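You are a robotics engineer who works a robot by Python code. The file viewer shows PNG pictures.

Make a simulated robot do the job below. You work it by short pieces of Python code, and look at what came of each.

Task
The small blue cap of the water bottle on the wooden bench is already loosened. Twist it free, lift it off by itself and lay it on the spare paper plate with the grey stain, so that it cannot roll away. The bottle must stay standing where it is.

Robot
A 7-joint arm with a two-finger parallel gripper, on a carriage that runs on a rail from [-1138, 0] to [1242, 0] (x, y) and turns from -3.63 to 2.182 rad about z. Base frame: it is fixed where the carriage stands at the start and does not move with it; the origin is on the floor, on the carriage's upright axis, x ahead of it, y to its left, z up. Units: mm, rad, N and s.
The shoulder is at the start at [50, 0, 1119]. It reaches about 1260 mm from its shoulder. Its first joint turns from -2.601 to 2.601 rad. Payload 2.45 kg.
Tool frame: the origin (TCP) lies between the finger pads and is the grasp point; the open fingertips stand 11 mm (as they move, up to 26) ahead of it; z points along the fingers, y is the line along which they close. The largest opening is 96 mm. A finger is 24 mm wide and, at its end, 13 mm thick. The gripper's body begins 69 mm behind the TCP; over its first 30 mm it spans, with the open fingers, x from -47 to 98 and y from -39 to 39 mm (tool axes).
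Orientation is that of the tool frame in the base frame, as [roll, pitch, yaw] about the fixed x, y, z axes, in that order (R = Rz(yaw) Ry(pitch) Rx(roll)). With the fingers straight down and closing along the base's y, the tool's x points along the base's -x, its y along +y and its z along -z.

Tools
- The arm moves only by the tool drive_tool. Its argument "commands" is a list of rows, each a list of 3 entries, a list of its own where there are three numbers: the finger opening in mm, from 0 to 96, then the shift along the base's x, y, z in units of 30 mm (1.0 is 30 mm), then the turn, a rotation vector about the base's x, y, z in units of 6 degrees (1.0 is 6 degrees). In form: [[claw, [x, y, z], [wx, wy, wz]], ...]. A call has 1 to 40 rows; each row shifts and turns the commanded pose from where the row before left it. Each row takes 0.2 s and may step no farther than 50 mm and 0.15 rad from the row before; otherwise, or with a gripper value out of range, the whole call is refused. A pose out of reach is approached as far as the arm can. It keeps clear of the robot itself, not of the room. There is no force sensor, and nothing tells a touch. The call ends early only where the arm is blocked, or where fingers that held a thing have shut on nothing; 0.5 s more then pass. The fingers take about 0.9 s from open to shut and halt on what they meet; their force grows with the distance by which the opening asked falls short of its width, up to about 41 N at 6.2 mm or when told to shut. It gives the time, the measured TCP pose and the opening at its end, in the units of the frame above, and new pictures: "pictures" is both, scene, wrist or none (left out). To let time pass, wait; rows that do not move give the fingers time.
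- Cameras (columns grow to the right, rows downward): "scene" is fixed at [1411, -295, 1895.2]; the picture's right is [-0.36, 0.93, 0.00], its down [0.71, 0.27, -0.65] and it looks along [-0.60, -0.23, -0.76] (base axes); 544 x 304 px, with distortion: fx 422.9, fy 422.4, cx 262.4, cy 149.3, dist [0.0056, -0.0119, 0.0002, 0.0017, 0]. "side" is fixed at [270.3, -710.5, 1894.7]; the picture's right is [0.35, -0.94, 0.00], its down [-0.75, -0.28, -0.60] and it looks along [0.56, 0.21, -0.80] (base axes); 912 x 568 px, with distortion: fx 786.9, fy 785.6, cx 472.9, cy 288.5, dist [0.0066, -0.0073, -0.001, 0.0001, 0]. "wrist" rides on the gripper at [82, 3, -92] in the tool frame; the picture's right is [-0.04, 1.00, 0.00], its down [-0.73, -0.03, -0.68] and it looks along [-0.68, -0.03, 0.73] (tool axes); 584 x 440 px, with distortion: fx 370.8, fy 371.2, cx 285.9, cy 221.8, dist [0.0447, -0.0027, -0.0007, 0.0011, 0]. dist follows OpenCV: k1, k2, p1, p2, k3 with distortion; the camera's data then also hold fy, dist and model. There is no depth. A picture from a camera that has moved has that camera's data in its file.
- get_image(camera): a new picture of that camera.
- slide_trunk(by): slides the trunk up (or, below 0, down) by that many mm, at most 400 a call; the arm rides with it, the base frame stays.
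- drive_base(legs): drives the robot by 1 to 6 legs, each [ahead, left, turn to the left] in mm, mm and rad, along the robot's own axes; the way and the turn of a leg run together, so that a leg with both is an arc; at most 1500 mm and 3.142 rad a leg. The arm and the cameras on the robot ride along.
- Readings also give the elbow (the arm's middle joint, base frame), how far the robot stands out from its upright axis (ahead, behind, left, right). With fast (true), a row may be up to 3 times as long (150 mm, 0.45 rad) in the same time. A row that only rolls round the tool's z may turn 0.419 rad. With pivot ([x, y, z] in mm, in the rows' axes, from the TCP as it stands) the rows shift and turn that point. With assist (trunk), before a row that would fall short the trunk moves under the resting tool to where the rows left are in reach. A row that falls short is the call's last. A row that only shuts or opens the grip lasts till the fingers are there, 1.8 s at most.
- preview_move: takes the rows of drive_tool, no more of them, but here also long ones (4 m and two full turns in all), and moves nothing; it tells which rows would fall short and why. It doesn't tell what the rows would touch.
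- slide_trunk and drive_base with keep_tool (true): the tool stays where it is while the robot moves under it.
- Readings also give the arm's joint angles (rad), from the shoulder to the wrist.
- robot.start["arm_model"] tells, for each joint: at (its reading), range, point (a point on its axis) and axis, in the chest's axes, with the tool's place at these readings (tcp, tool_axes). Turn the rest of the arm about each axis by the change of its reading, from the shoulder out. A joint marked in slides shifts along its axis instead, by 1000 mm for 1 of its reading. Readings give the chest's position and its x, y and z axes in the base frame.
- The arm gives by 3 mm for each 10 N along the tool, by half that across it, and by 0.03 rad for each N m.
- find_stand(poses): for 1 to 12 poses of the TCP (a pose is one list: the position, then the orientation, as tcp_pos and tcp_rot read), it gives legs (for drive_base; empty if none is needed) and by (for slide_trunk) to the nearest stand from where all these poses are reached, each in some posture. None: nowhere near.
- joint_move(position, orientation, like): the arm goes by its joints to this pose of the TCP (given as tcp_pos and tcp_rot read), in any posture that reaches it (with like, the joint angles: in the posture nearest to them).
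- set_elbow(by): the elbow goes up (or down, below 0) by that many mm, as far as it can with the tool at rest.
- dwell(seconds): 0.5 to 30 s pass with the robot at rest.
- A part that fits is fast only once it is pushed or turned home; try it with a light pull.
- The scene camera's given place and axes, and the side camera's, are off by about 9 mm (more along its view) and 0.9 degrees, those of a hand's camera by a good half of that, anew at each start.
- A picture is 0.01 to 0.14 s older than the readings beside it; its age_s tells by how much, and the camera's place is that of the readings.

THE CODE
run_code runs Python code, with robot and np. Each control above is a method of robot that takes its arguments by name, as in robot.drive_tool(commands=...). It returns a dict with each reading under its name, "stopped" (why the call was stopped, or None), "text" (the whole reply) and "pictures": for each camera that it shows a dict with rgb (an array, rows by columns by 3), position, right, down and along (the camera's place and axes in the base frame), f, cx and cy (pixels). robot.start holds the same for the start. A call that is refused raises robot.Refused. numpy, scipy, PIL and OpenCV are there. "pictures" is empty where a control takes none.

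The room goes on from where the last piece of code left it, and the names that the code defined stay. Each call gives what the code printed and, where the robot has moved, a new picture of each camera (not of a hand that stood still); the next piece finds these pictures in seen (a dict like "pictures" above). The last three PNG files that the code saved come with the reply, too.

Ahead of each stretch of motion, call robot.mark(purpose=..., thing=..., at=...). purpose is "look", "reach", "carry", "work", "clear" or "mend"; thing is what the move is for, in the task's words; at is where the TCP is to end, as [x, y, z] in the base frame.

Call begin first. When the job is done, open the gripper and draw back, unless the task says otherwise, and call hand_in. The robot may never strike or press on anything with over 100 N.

Request:
begin()

```text
The code runs in /workdir/runs/start0.
time_s: 0.0
tcp_pos: [658.6, -34.6, 1000.7]
tcp_rot: [-3.141, 0.0, -3.142]
width: 95.9
joint angles: [0.058, 1.73, 0.119, 0.04, 0.0, -1.73, -0.058]
elbow: [561.4, -29.3, 1200.7]
trunk travel left (down, up): [-624.0, 86.0]
robot x, y, heading: [-0.4, 1.2, -0.002]
stands out: [1452.0, 1348.0, 278.0, 219.0]
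chest position: [0.7, 0.2, 1119.2]
chest axes: [[1.0, 0.0, 0.0], [0.0, 1.0, 0.0], [0.0, 0.0, 1.0]]
at 0 s; pictures: scene, wrist, side
```

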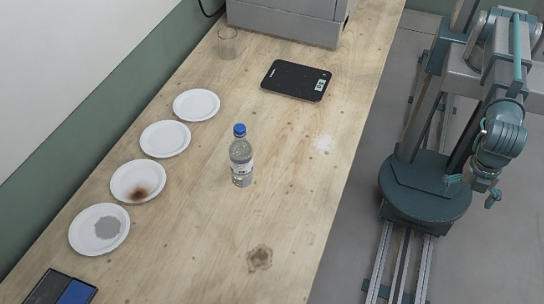

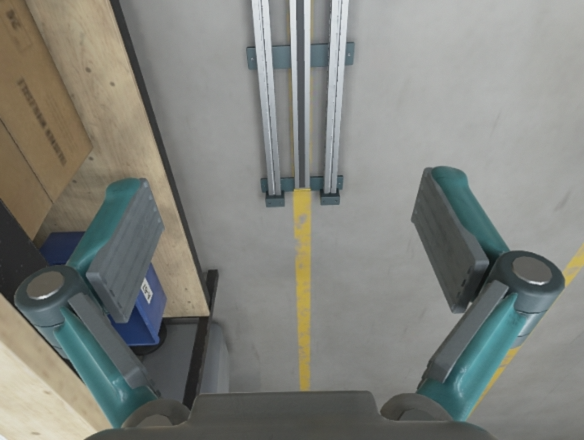

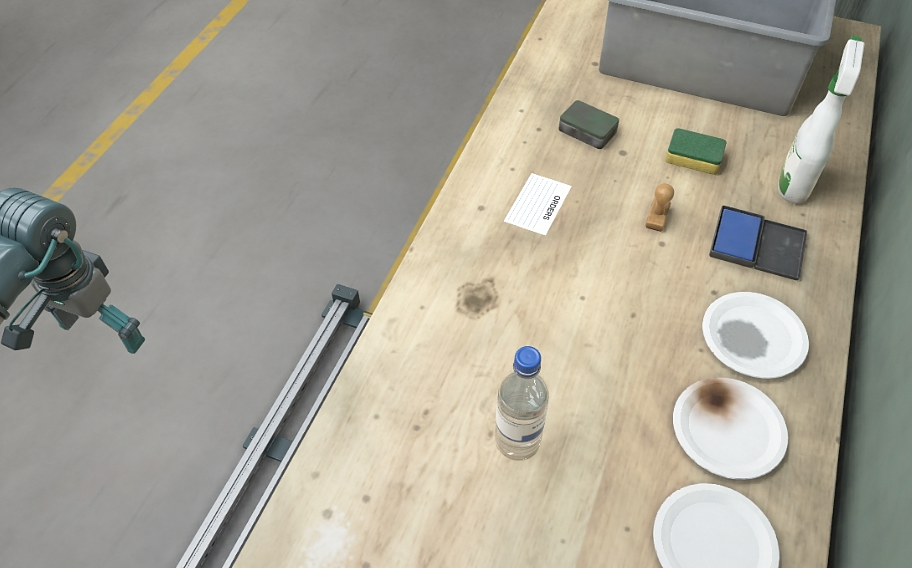

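```python
import cv2, json
from PIL import Image
s=robot.start
for k,v in s.items():
    if k!='pictures': print(k, v)
P=s['pictures']
for c in P:
    print(c,{k:v for k,v in P[c].items() if k!='rgb'})
def crop(pic,x0,y0,x1,y1,sc,name):
    im=Image.fromarray(pic['rgb'][y0:y1,x0:x1]).resize(((x1-x0)*sc,(y1-y0)*sc),Image.BICUBIC); im.save(name)
crop(P['scene'],200,110,280,200,10,'a.png')
crop(P['side'],470,330,580,470,7,'b.png')
```

```text
stopped None
text time_s: 0.0
tcp_pos: [658.6, -34.6, 1000.7]
tcp_rot: [-3.141, 0.0, -3.142]
width: 95.9
joint angles: [0.058, 1.73, 0.119, 0.04, 0.0, -1.73, -0.058]
elbow: [561.4, -29.3, 1200.7]
trunk travel left (down, up): [-624.0, 86.0]
robot x, y, heading: [-0.4, 1.2, -0.002]
stands out: [1452.0, 1348.0, 278.0, 219.0]
chest position: [0.7, 0.2, 1119.2]
chest axes: [[1.0, 0.0, 0.0], [0.0, 1.0, 0.0], [0.0, 0.0, 1.0]]
time_s 0.0
tcp_pos [658.6, -34.6, 1000.7]
tcp_rot [-3.141, 0.0, -3.142]
width 95.9
joint angles [0.058, 1.73, 0.119, 0.04, 0.0, -1.73, -0.058]
elbow [561.4, -29.3, 1200.7]
trunk travel left (down, up) [-624.0, 86.0]
robot x, y, heading [-0.4, 1.2, -0.002]
stands out [1452.0, 1348.0, 278.0, 219.0]
chest position [0.7, 0.2, 1119.2]
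chest axes [[1.0, 0.0, 0.0], [0.0, 1.0, 0.0], [0.0, 0.0, 1.0]]
arm_model {'at': [0.05812, 1.72997, 0.11781, 0.03944, 0.0, -1.72997, -0.05794], 'range': [[-2.56563, 2.56563], [0.66323, 2.40855], [0.0, 0.29671], [0.0, 0.29671], [-2.86234, 2.86234], [-2.00713, 2.00713], [-3.00197, 3.00197]], 'point': [[50.0, 0.0, -130.0], [50.0, 0.0, 0.0], [501.3, -26.2, 72.5], [559.9, -29.6, 82.0], [559.9, -29.6, 82.0], [658.5, -35.4, 97.8], [658.5, -35.4, 32.8]], 'axis': [[0.0, 0.0, -1.0], [-0.058, -0.9983, 0.0], [0.9857, -0.0573, 0.1584], [0.9857, -0.0573, 0.1584], [0.9857, -0.0573, 0.1584], [-0.0581, -0.9983, 0.0001], [0.0, -0.0001, -1.0]], 'slides': [False, False, True, True, False, False, False], 'tcp': [658.5, -35.4, -118.8], 'tool_axes': [[-1.0, 0.0001, 0.0], [0.0001, 1.0, -0.0001], [0.0, -0.0001, -1.0]]}
scene {'position': array([1411. , -295. , 1895.2]), 'right': array([-0.3595,  0.9331,  0.    ]), 'down': array([ 0.7108,  0.2738, -0.6479]), 'along': array([-0.6046, -0.2329, -0.7617]), 'f': 422.9, 'cx': 262.4, 'cy': 149.3, 'fy': 422.4, 'dist': array([ 0.0056, -0.0119,  0.0002,  0.0017,  0.    ]), 'model': 'radial', 'age_s': 0.04}
wrist {'position': array([ 576.6,  -32.3, 1092.7]), 'right': array([4.090e-02, 9.992e-01, 1.000e-04]), 'down': array([ 0.7337, -0.0301,  0.6788]), 'along': array([ 0.6782, -0.0277, -0.7343]), 'f': 370.8, 'cx': 285.9, 'cy': 221.8, 'fy': 371.2, 'dist': array([ 0.0447, -0.0027, -0.0007,  0.0011,  0.    ]), 'model': 'radial', 'age_s': 0.017}
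side {'position': array([ 270.3, -710.5, 1894.7]), 'right': array([ 0.3492, -0.937 ,  0.    ]), 'down': array([-0.7506, -0.2797, -0.5986]), 'along': array([ 0.5609,  0.2091, -0.801 ]), 'f': 786.9, 'cx': 472.9, 'cy': 288.5, 'fy': 785.6, 'dist': array([ 0.0066, -0.0073, -0.001 ,  0.0001,  0.    ]), 'model': 'radial', 'age_s': 0.04}
at 0 s; pictures: a.png, b.png
```

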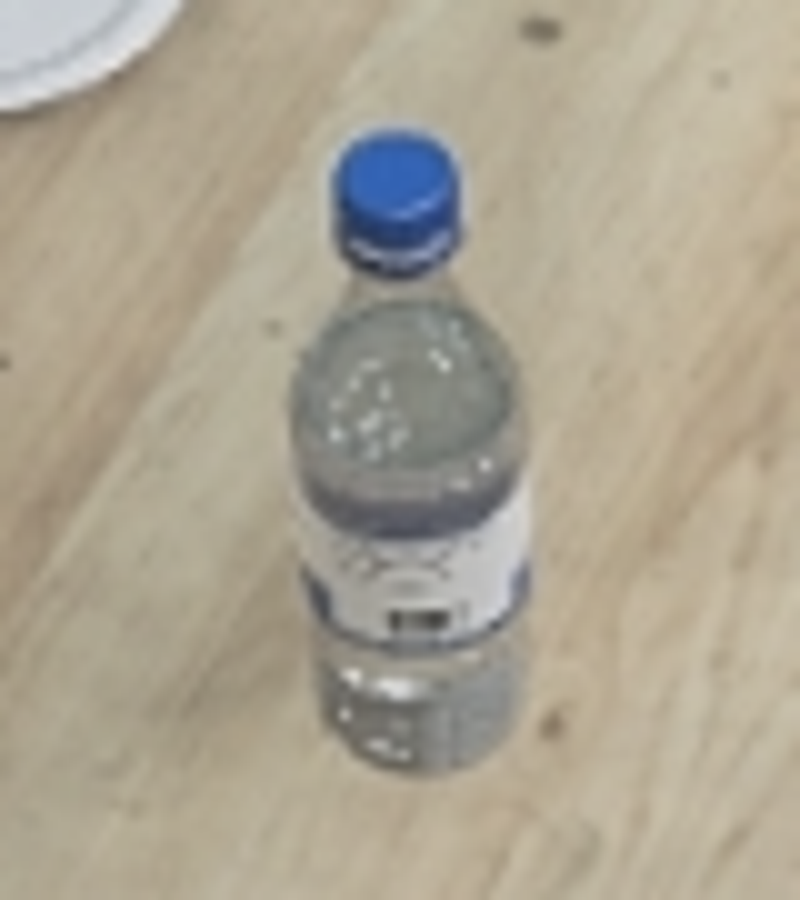

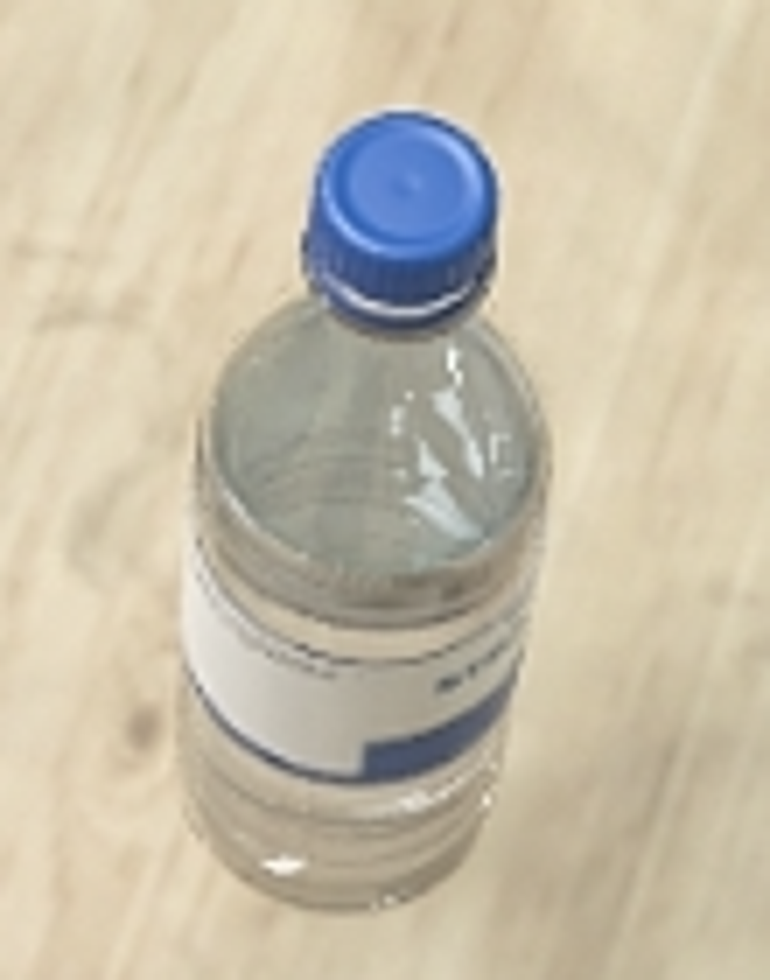

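```python
def KD(p): return np.array([[p['f'],0,p['cx']],[0,p['fy'],p['cy']],[0,0,1]]), np.array(p['dist'],float)
def Rc(p): return np.array([p['right'],p['down'],p['along']])
def ray(p,uv):
    K,D=KD(p); n=cv2.undistortPoints(np.array([[uv]],float),K,D)[0,0]
    d=Rc(p).T@np.array([n[0],n[1],1]); return np.array(p['position'],float), d/np.linalg.norm(d)
def proj(p,X):
    K,D=KD(p); X=np.atleast_2d(X).astype(float); c=(X-p['position'])@Rc(p).T
    return cv2.projectPoints(c,np.zeros(3),np.zeros(3),K,D)[0][:,0]
def tri(obs):
    A=np.zeros((3,3));b=np.zeros(3);rs=[ray(p,uv) for p,uv in obs]
    for o,d in rs:
        M=np.eye(3)-np.outer(d,d);A+=M;b+=M@o
    X=np.linalg.solve(A,b)
    return X,[np.linalg.norm(np.cross(X-o,d)) for o,d in rs]
def onz(p,uv,z):
    o,d=ray(p,uv); return o+d*(z-o[2])/d[2]
sc,sd=P['scene'],P['side']
pts={'cap':((239.2,127.2),(527.8,355.7)),
'plate_grey':((99,228.5),(755,335)),
'plate_brown':((138,180.5),(730,428)),
'plate3':((165,138.5),(716,542)),
'knot':((259.5,258),(477,298)),
'white':((323,143),(327,541)),
'brown':((139,194),(715,398)),
'grey':((107,227),(743,339)),
}
for k,(a,b) in pts.items(): print(k,*tri([(sc,a),(sd,b)]))
crop(sc,0,0,544,304,3,'a.png')
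crop(sd,456,200,912,568,3,'b.png')
```

```text
cap [ 746.52114574 -607.13272689 1119.75920726] [np.float64(6.039365320123047), np.float64(6.03936532012288)]
plate_grey [1036.56654216 -890.50269924  905.13776946] [np.float64(11.552904936070895), np.float64(11.552904936071194)]
plate_brown [ 865.03489376 -879.17067194  907.29103747] [np.float64(9.836887766787507), np.float64(9.836887766787695)]
plate3 [ 696.4398747  -887.24512983  910.49751666] [np.float64(8.443791434804428), np.float64(8.443791434804698)]
knot [ 957.10439132 -469.59067601  896.144236  ] [np.float64(7.738785520220431), np.float64(7.738785520220354)]
white [ 527.0578219  -424.98755155  902.24806169] [np.float64(7.28245589967117), np.float64(7.282455899671286)]
brown [ 904.65448306 -851.26442892  907.66283462] [np.float64(9.765454929366317), np.float64(9.765454929366166)]
grey [1024.29149541 -874.85632225  903.0926998 ] [np.float64(11.34523710716957), np.float64(11.345237107169803)]
at 0 s; pictures: a.png, b.png
```

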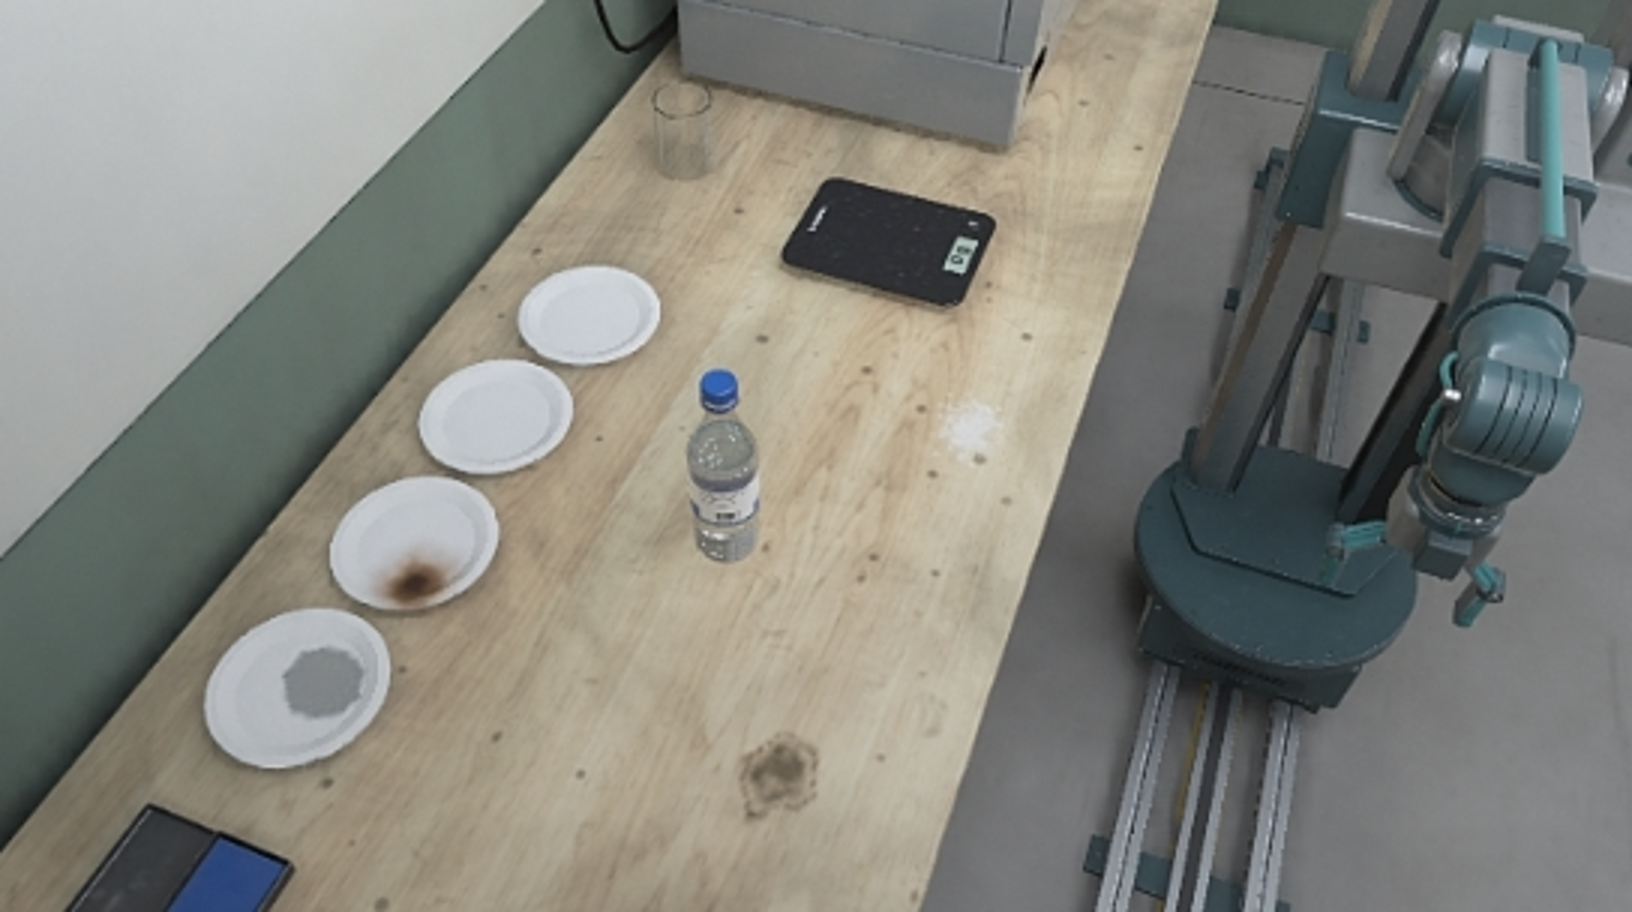

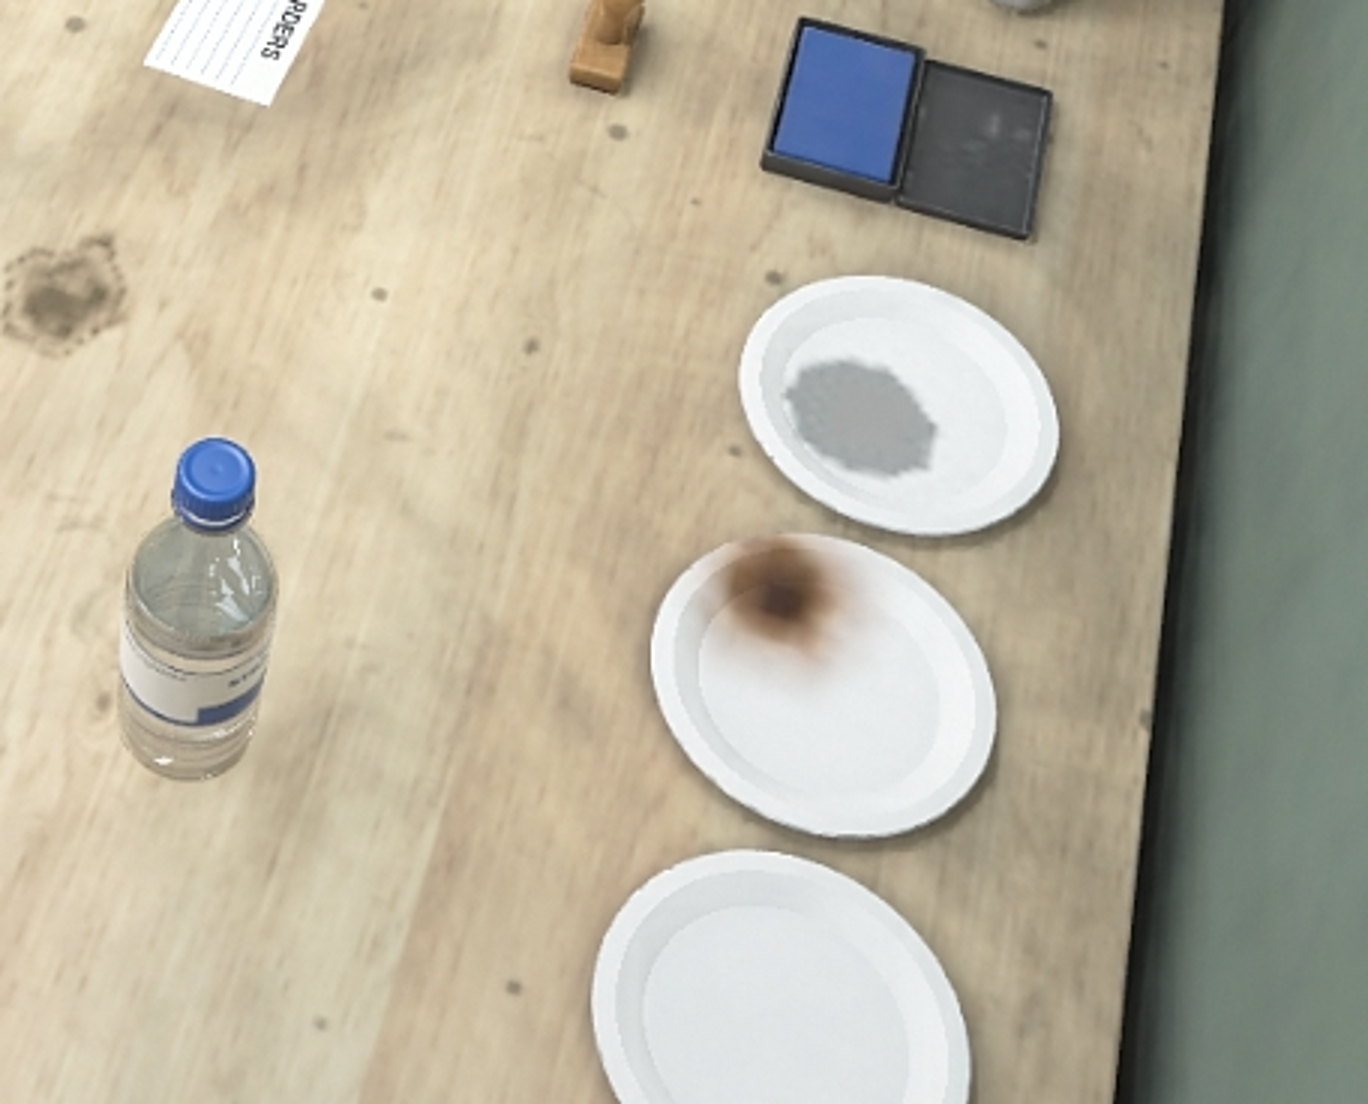

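```python
from scipy.spatial.transform import Rotation as Rot
poses=[[746,-607,1110,np.pi,0,y] for y in (-0.5,1.0,2.5,3.9)]+[[746,-607,1200,np.pi,0,-0.5],[1036,-890,920,np.pi,0,3.0],[1036,-890,1050,np.pi,0,3.0]]
r=robot.find_stand(poses=poses); print(r)
crop(P['wrist'],0,140,292,440,4,'a.png')
crop(P['wrist'],292,140,584,440,4,'b.png')
crop(sd,0,170,180,380,6,'c.png')
for y in (-48,48):
    print(proj(P['wrist'],[[658.6,-34.6+y,1000.7-11],[658.6+12,-34.6+y,1000.7-11],[658.6-12,-34.6+y,1000.7-11],[658.6,-34.6+y,1000.7]]))
    print(proj(sd,[658.6,-34.6+y,1000.7-11]),proj(sc,[658.6,-34.6+y,1000.7-11]))
```

```text
{'stopped': None, 'text': 'legs: [[824.9, 0.0, 0.0]]\nby: 0.0', 'legs': [[824.9, 0.0, 0.0]], 'by': 0.0, 'pictures': {}}
[[154.1355147  198.59310145]
 [163.1606613  223.26877072]
 [143.84201633 170.60688813]
 [145.53487479 219.4494335 ]]
[[140.94829665 343.00242847]] [[443.90801676 191.84254777]]
[[426.82446051 189.73915719]
 [419.70384639 215.47947568]
 [434.99783776 160.45965773]
 [436.24870687 210.51689312]]
[[ 82.19668144 322.66262273]] [[483.21167361 203.1250308 ]]
at 0 s; pictures: scene, wrist, side, a.png, b.png, c.png
```

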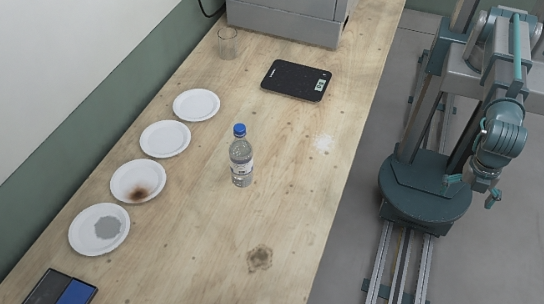

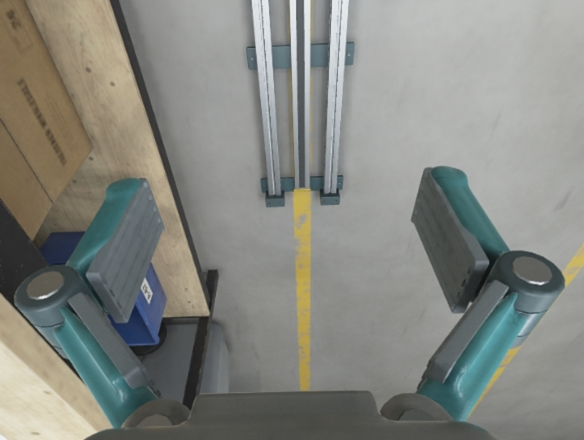

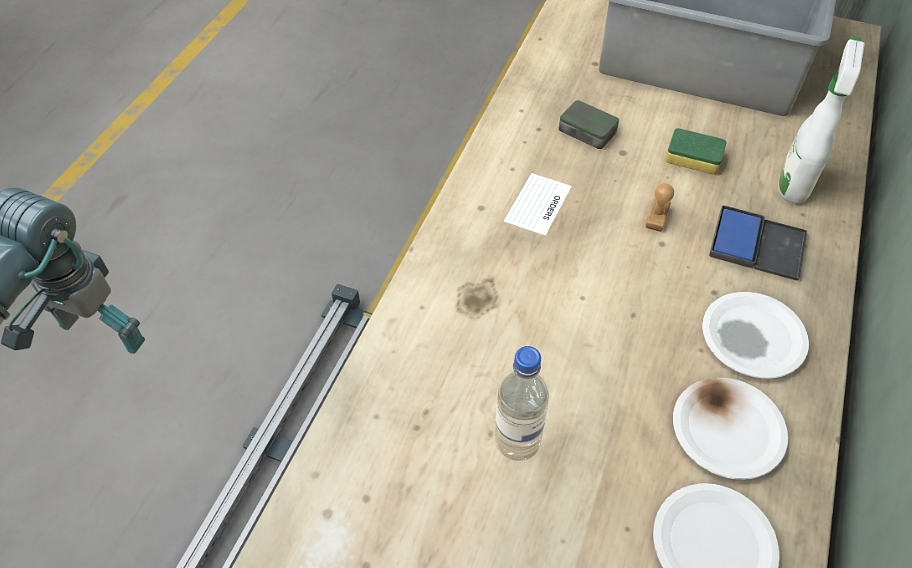

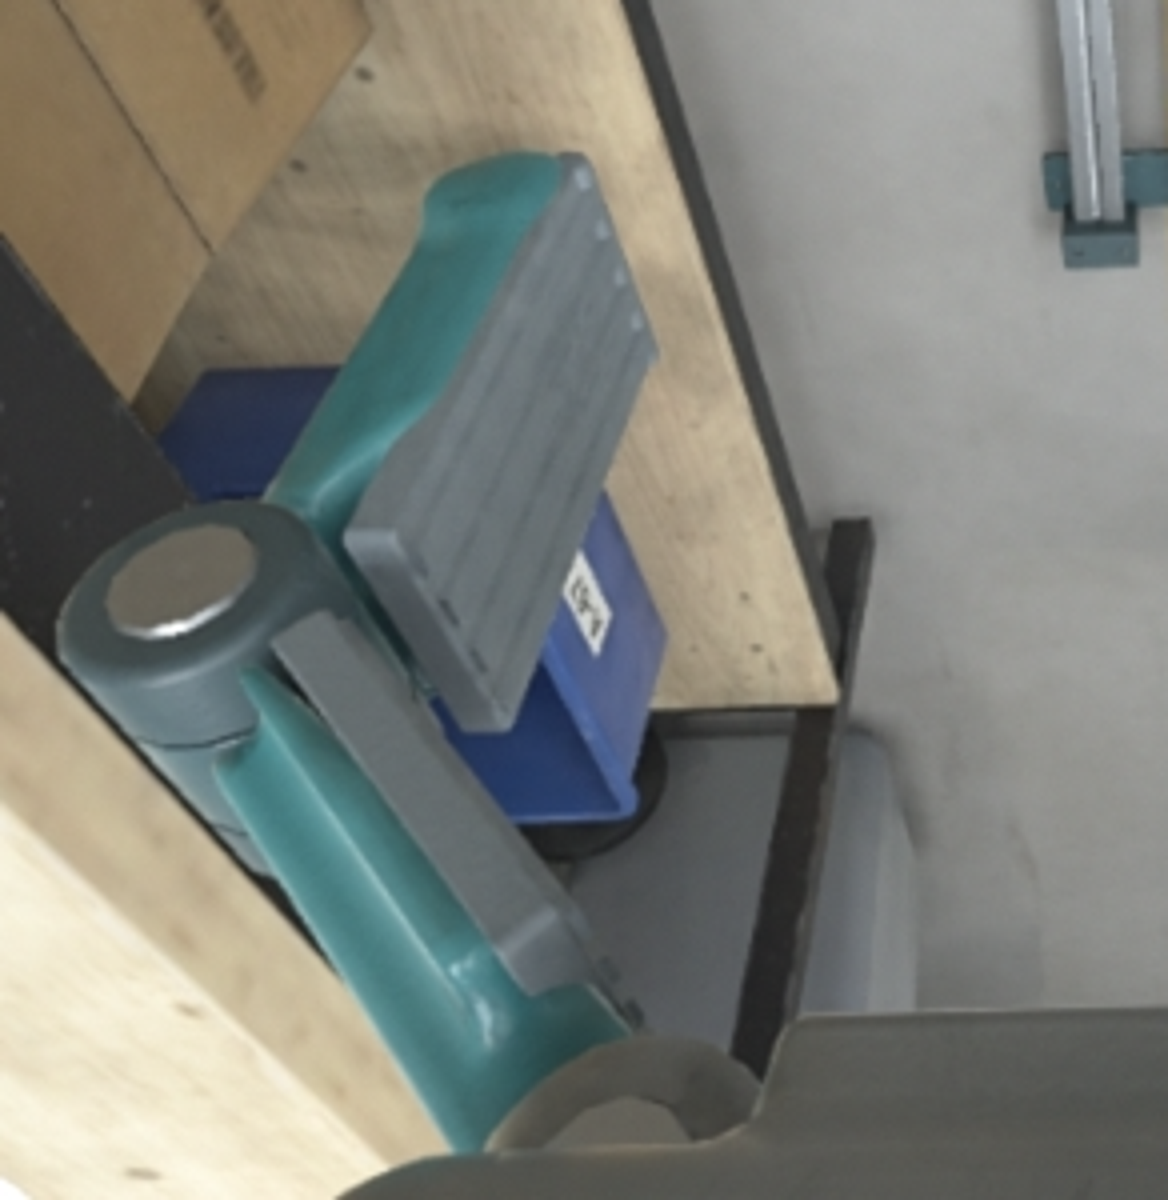

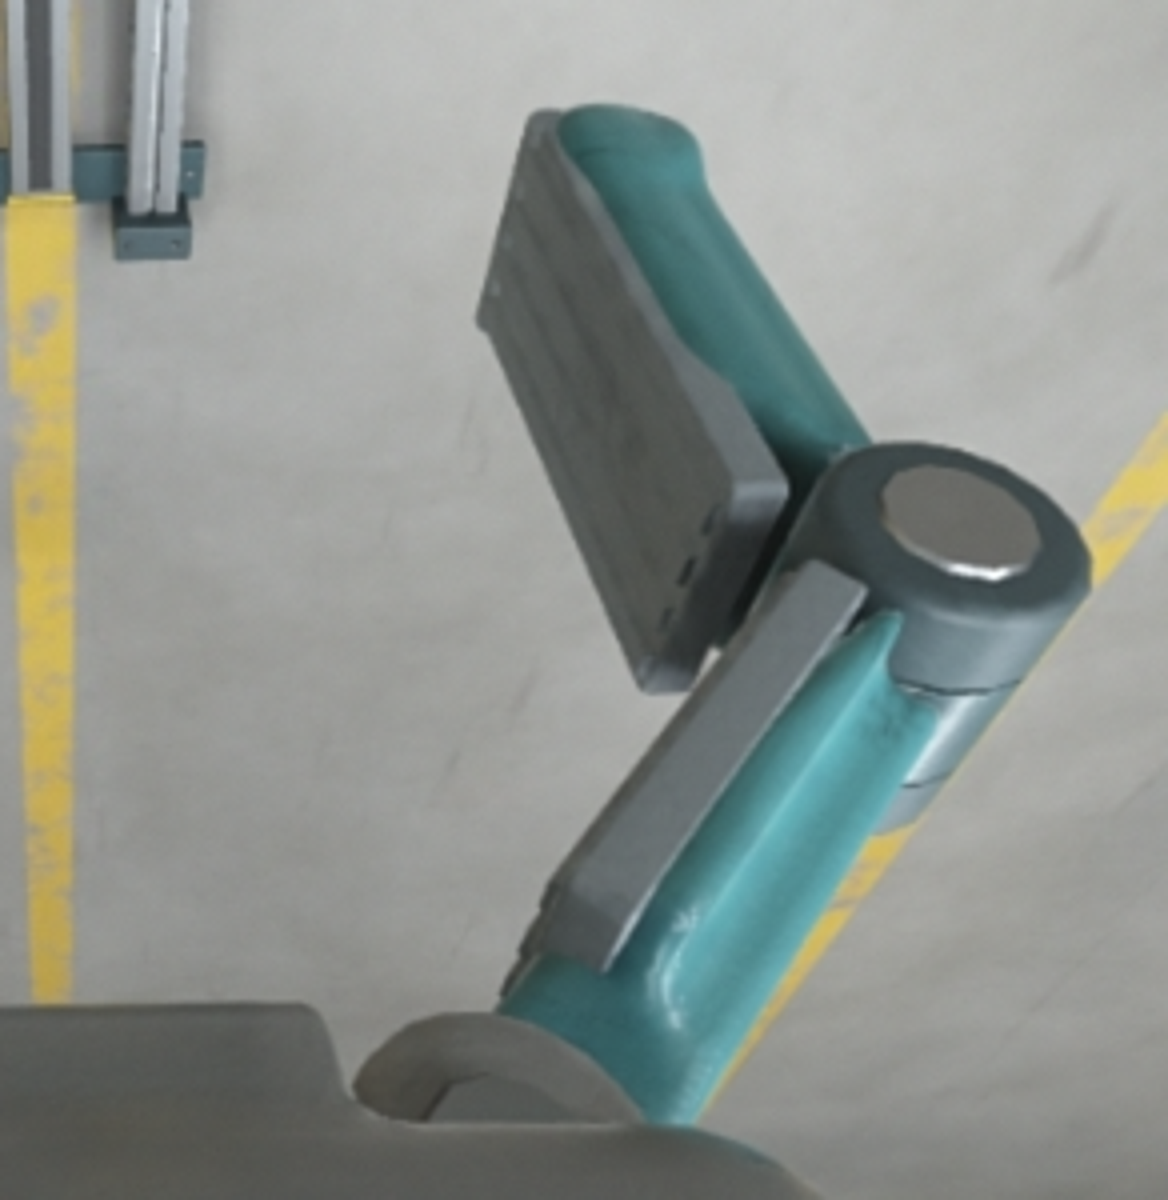

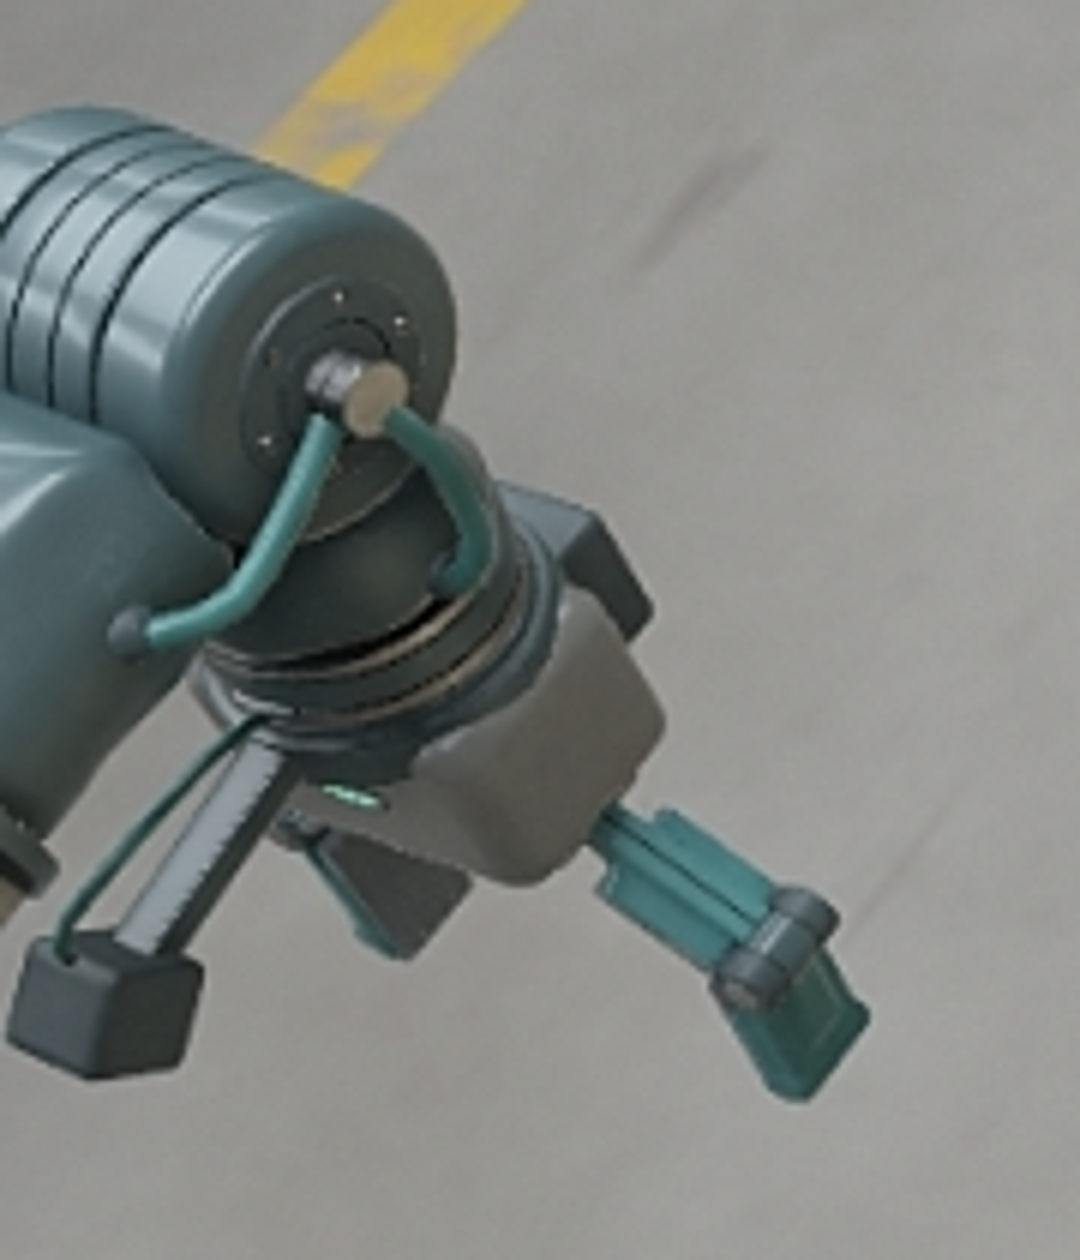

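```python
print(robot.find_stand(poses=[[1036,-890,925,np.pi,0,3.0]])['text'])
print(robot.find_stand(poses=[[1036,-890,925,np.pi,0,3.0],[746,-607,1130,np.pi,0,-0.5]])['text'])
print(robot.find_stand(poses=[[1036,-890,925,np.pi,0,3.0],[746,-607,1230,np.pi,0,-0.5]])['text'])
def Rt(r): return Rot.from_euler('xyz',r['tcp_rot']).as_matrix()
w0=P['wrist']; R0=Rt(s)
camp=R0.T@(w0['position']-np.array(s['tcp_pos'])); camR=Rc(w0)@R0
print(camp,camR)
wt=dict(w0); wt['position']=camp; wt['right'],wt['down'],wt['along']=camR
def ony(p,uv,y):
    o,d=ray(p,uv); return o+d*(y-o[1])/d[1]
def px(u,v,x0,y0,sc): return ((u+.5)/sc-.5+x0,(v+.5)/sc-.5+y0)
L=[(585,155),(660,355),(397,535),(508,728)]; Rr=[(527,113),(475,322),(728,485),(637,688)]
for a,b in zip(L,Rr):
    print(ony(wt,px(*a,0,140,4),-48).round(1),ony(wt,px(*b,292,140,4),48).round(1))
```

```text
legs: [[824.9, 0.0, 0.0]]
by: 0.0
legs: [[750.0, 0.0, 0.0]]
by: 0.0
legs: [[1049.9, 0.1, 0.0], [0.0, 0.0, -0.262]]
by: 0.0
[ 82.00093009   2.21207288 -92.00132715] [[-4.04929761e-02  9.99216343e-01 -6.92189239e-04]
 [-7.33712200e-01 -3.02034154e-02 -6.78782219e-01]
 [-6.78211227e-01 -2.69885451e-02  7.34316124e-01]]
[  9.2 -48.   10.4] [ 4.  48.  18.5]
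[-14.4 -48.   10.7] [-20.8  48.   18.1]
[ 10.1 -48.  -31.3] [  6.4  48.  -27.3]
[-11.4 -48.  -31.6] [-16.6  48.  -27.4]
at 0 s; pictures: scene, wrist, side
```

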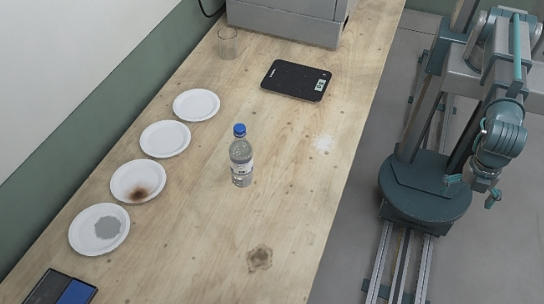

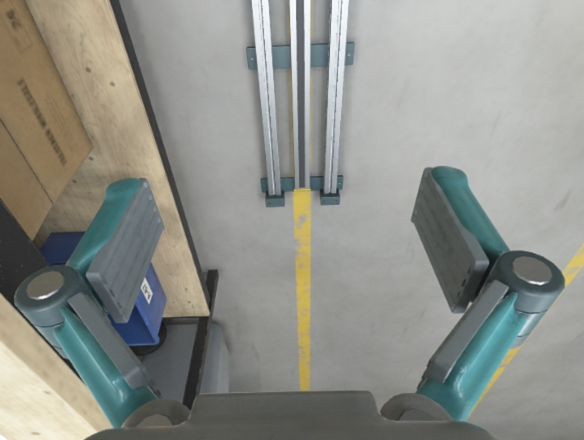

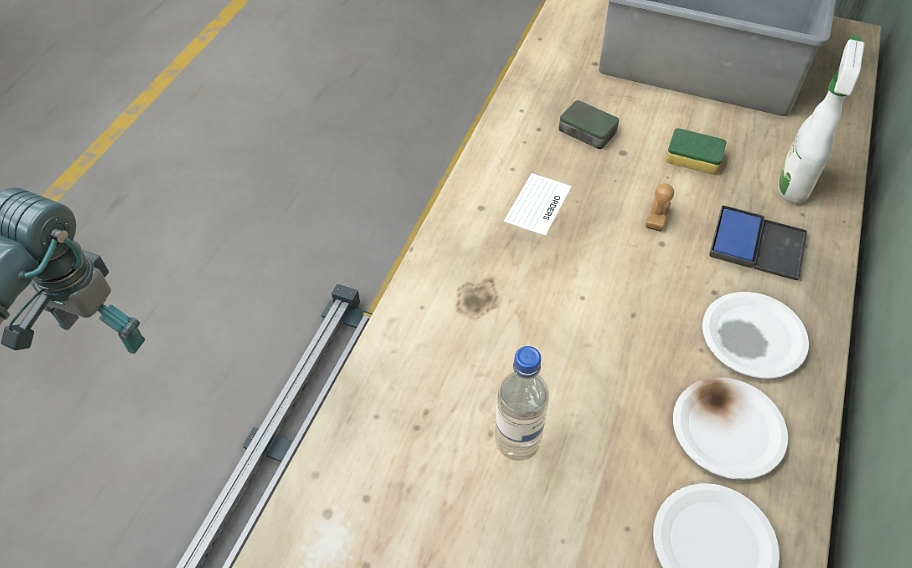

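```python
robot.mark(purpose="reach",thing="small blue cap of the water bottle",at=[746,-607,1135])
r=robot.drive_base(legs=[[650,0,0]]); print(r['text'])
r=robot.slide_trunk(by=70); print(r['text'])
def rows_from(pts,yaws,ws):
    rows=[]
    for i in range(1,len(pts)):
        d=(np.array(pts[i])-np.array(pts[i-1]))/30
        rows.append([float(ws[i]),[float(x) for x in d],[0.,0.,float(np.degrees(yaws[i]-yaws[i-1])/6)]])
    return rows
sh=np.array(r['chest position'][:2])+50*np.array(r['chest axes'][0][:2])
p0=np.array(r['tcp_pos']); v0=p0[:2]-sh; v1=np.array([746,-607])-sh
a0,a1=np.arctan2(v0[1],v0[0]),np.arctan2(v1[1],v1[0]); r0,r1=np.linalg.norm(v0),np.linalg.norm(v1)
N=27; yawG=-0.70
T=np.linspace(0,1,N+1)
path=[[*(sh+(r0+(r1-r0)*t)*np.array([np.cos(a0+(a1-a0)*t),np.sin(a0+(a1-a0)*t)])),p0[2]+(1190-p0[2])*np.sin(min(t/0.8,1)*np.pi/2)] for t in T]
yaws=np.pi+(yawG-np.pi)*T
rowsA=rows_from(path,yaws,[96]*12+[70]*16)
print(np.round(path[22]),yaws[22])
print(robot.preview_move(commands=rowsA)['text'])
```

```text
time_s: 3.9
tcp_pos: [1303.9, -37.4, 999.5]
tcp_rot: [3.141, -0.001, 3.138]
width: 95.9
joint angles: [0.058, 1.73, 0.119, 0.04, 0.0, -1.73, -0.058]
elbow: [1204.5, -32.1, 1200.2]
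trunk travel left (down, up): [-624.0, 86.0]
robot x, y, heading: [645.0, -0.7, -0.003]
stands out: [807.0, 1994.0, 278.0, 219.0]
chest position: [645.7, -0.7, 1118.0]
chest axes: [[1.0, -0.003, -0.0002], [0.003, 1.0, 0.0], [0.0002, 0.0, 1.0]]
time_s: 5.4
tcp_pos: [1305.2, -37.8, 1069.8]
tcp_rot: [3.141, -0.001, 3.138]
width: 95.9
joint angles: [0.058, 1.728, 0.117, 0.04, 0.0, -1.728, -0.058]
elbow: [1204.8, -31.9, 1270.0]
trunk travel left (down, up): [-694.0, 16.0]
robot x, y, heading: [645.3, -0.7, -0.003]
stands out: [807.0, 1994.0, 278.0, 218.0]
chest position: [644.8, 0.0, 1188.7]
chest axes: [[1.0, -0.003, 0.0], [0.003, 1.0, 0.0], [0.0, 0.0, 1.0]]
[ 903. -573. 1190.] 0.011406046961072835
every row is in reach
at 5 s; pictures: scene, wrist, side
```

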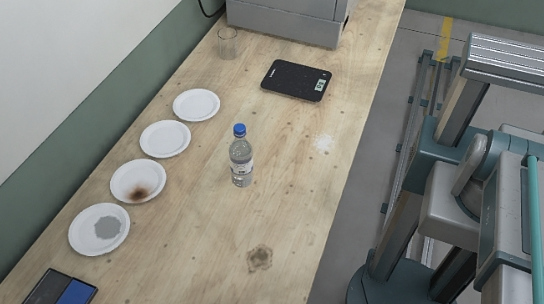

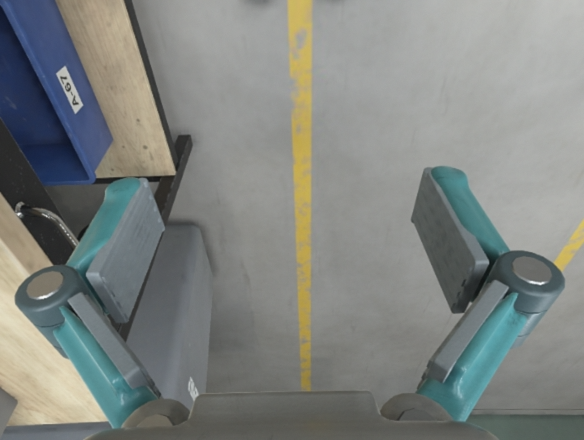

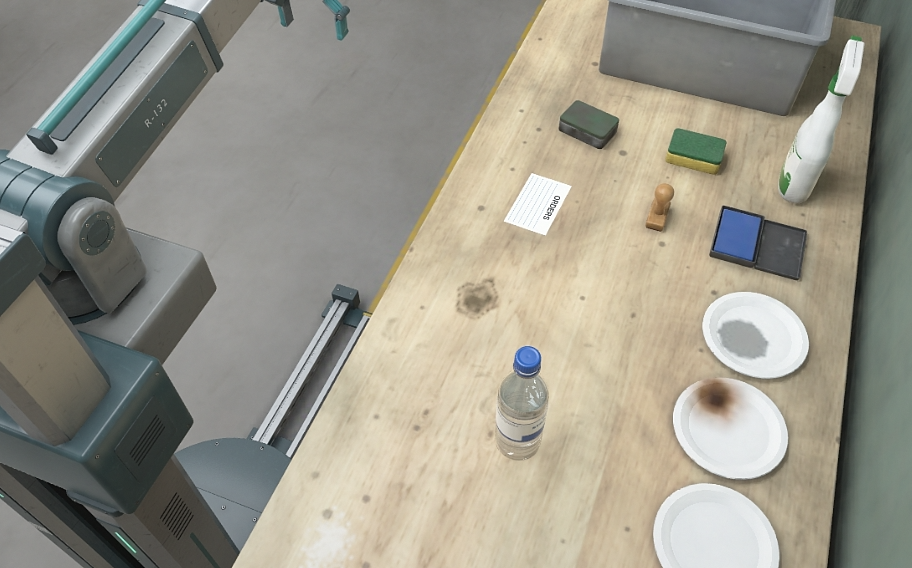

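```python
S1=dict(seen); rS1=r
rA=robot.drive_tool(commands=rowsA[:23],pictures='both'); print(rA['text'])
sideA=robot.get_image(camera='side')['pictures']['side']
Image.fromarray(rA['pictures']['wrist']['rgb']).resize((1168,880),Image.BICUBIC).save('a.png')
print(proj(rA['pictures']['wrist'],[746,-607,1120]))
```

```text
time_s: 10.5
tcp_pos: [870.7, -585.2, 1193.2]
tcp_rot: [-3.139, -0.002, -0.134]
width: 69.7
joint angles: [1.276, 1.915, 0.127, 0.063, 0.002, -1.918, 1.997]
elbow: [847.3, -495.0, 1373.0]
joints allow a turn about the tool's z of: [0.873, -4.887]
trunk travel left (down, up): [-694.0, 16.0]
robot x, y, heading: [645.3, -0.7, -0.003]
stands out: [807.0, 1994.0, 278.0, 641.0]
chest position: [645.0, 0.1, 1188.8]
chest axes: [[1.0, -0.003, -0.0001], [0.003, 1.0, 0.0], [0.0001, 0.0, 1.0]]
[[349.75036327 273.47584471]]
at 11 s; pictures: scene, wrist, side, a.png
```

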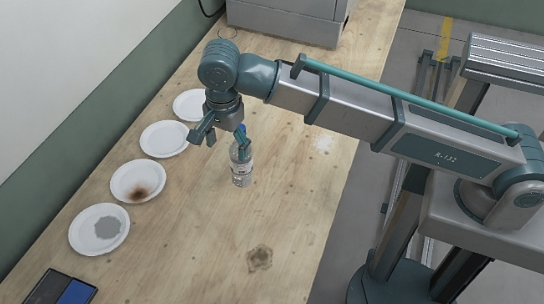

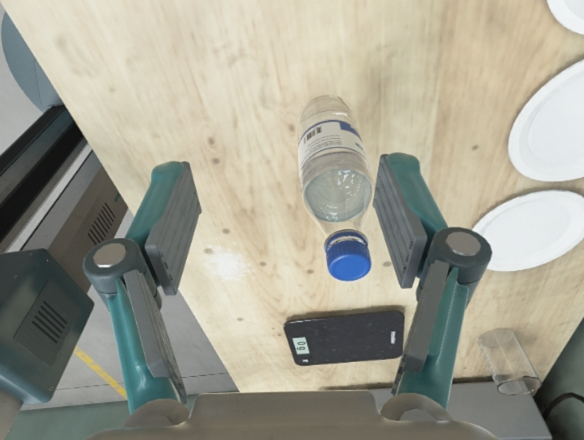

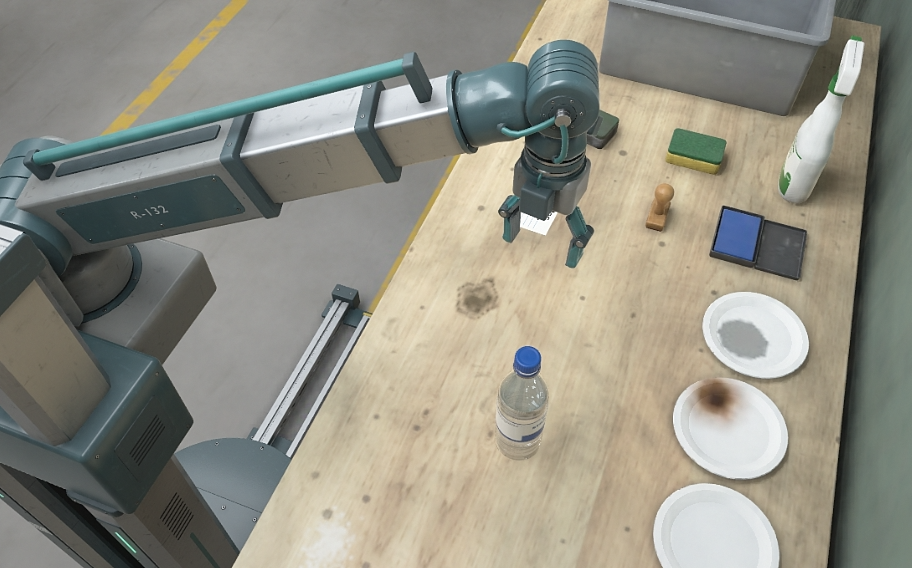

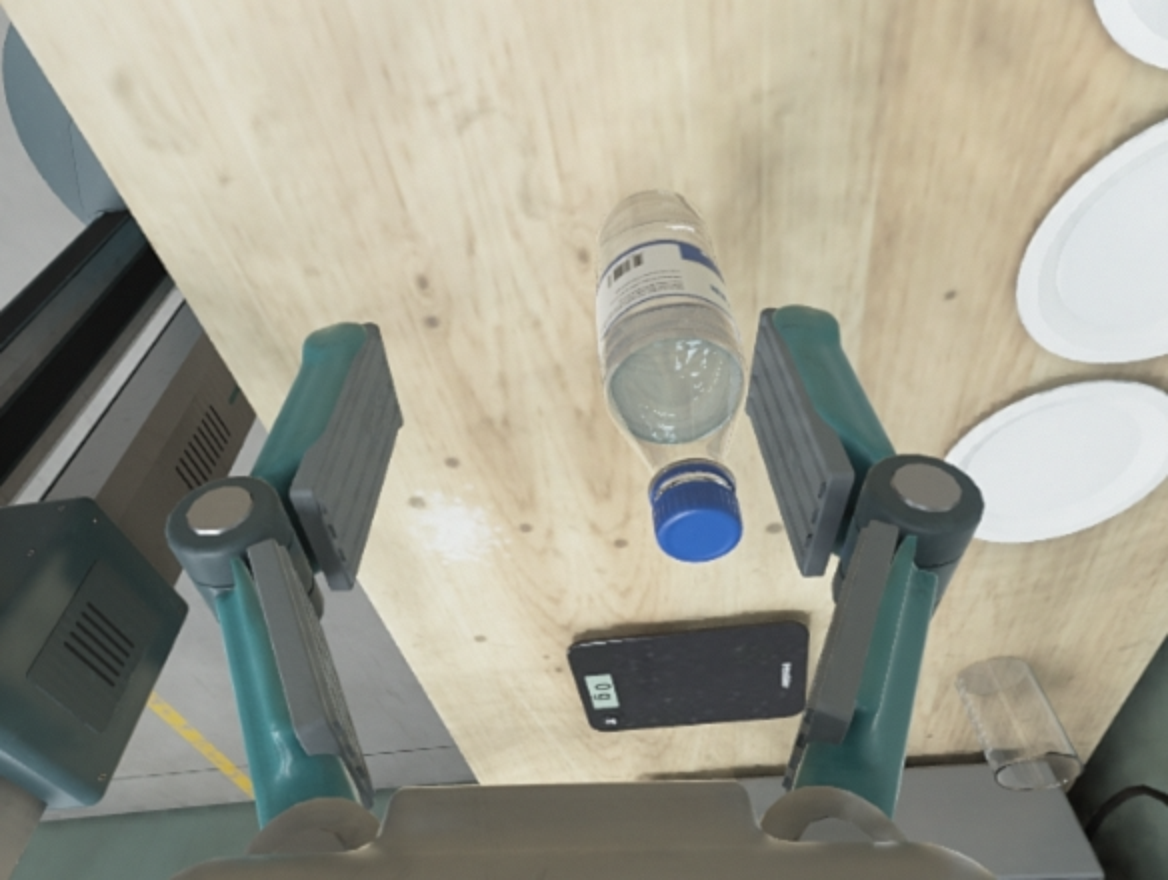

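```python
pts=[np.array(path[23+i])+np.array([0,0,-18*i/4]) for i in range(5)]
rB=robot.drive_tool(commands=rows_from(pts,yaws[23:],[54]*5),pictures='both'); print(rB['text'])
sideB=robot.get_image(camera='side')['pictures']['side']
Image.fromarray(rB['pictures']['wrist']['rgb']).resize((1168,880),Image.BICUBIC).save('a.png')
SA=dict(seen)
```

```text
time_s: 11.9
tcp_pos: [744.6, -607.2, 1172.7]
tcp_rot: [3.141, 0.001, -0.703]
width: 54.2
joint angles: [1.487, 1.888, 0.122, 0.059, 0.0, -1.89, 2.354]
elbow: [738.0, -512.9, 1356.8]
joints allow a turn about the tool's z of: [0.524, -5.236]
trunk travel left (down, up): [-694.0, 16.0]
robot x, y, heading: [645.4, -0.7, -0.003]
stands out: [806.0, 1994.0, 278.0, 688.0]
chest position: [645.1, 0.0, 1188.8]
chest axes: [[1.0, -0.003, -0.0002], [0.003, 1.0, 0.0], [0.0002, 0.0, 1.0]]
at 12 s; pictures: scene, wrist, side, a.png
```

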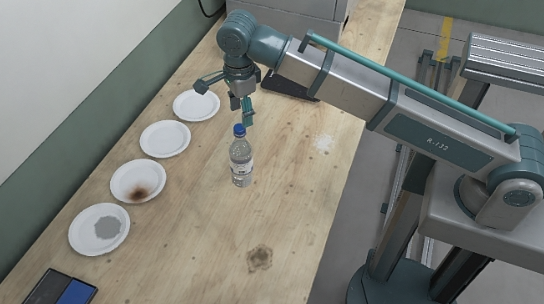

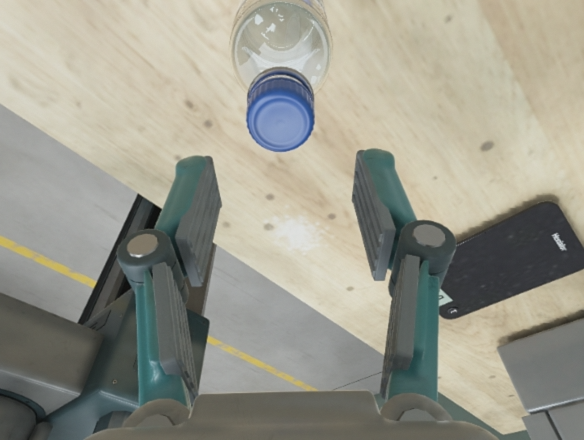

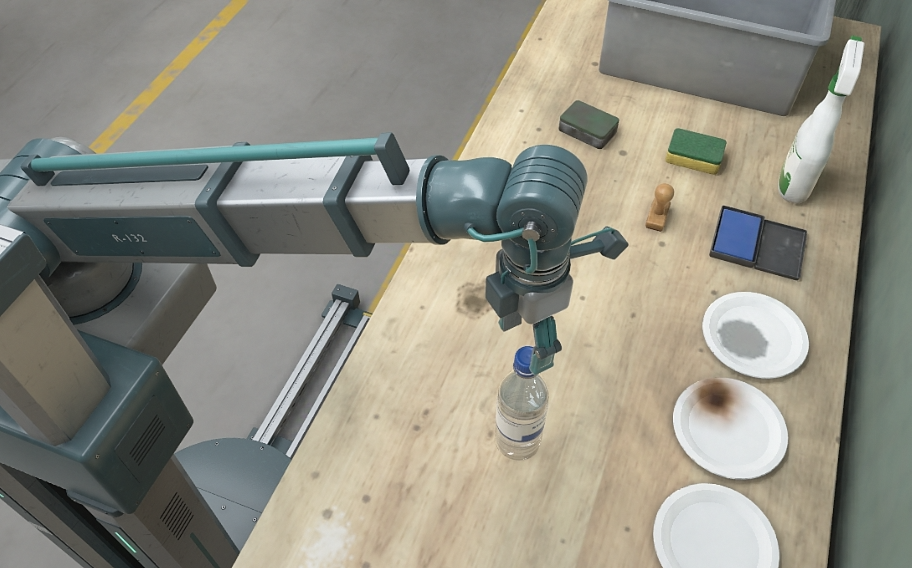

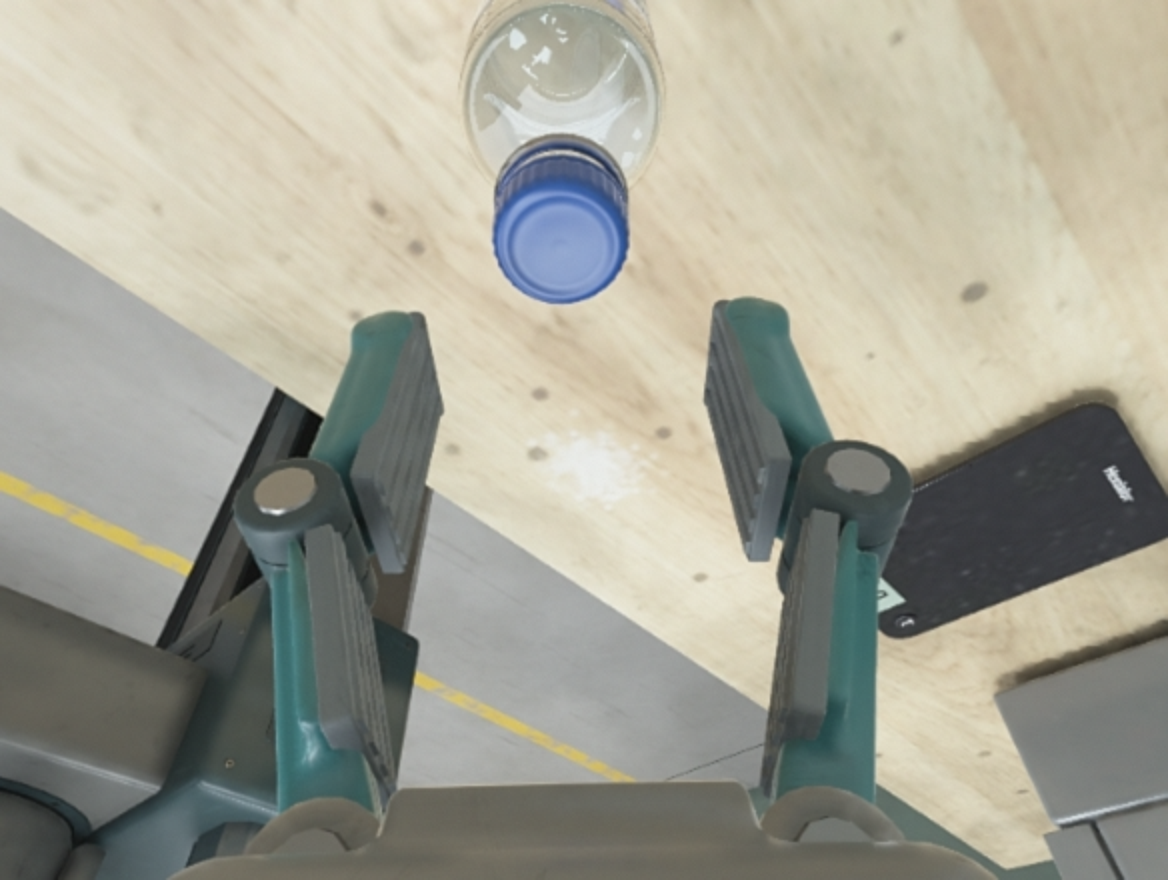

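```python
wA=rA['pictures']['wrist']; wB=rB['pictures']['wrist']
crop(wA,315,220,385,290,12,'a.png')
crop(wB,235,60,330,160,10,'b.png')
crop(wB,110,140,470,300,4,'c.png')
print(wB['position'],seen['wrist']['position'],Rc(wB),Rc(seen['wrist']))
```

```text
[ 805.9 -662.1 1264.7] [ 805.9 -662.1 1264.7] [[-6.768e-01 -7.362e-01 -7.000e-04]
 [-5.404e-01  4.962e-01  6.795e-01]
 [-4.999e-01  4.603e-01 -7.336e-01]] [[-6.768e-01 -7.362e-01 -7.000e-04]
 [-5.404e-01  4.962e-01  6.795e-01]
 [-4.999e-01  4.603e-01 -7.336e-01]]
at 12 s; pictures: a.png, b.png, c.png
```

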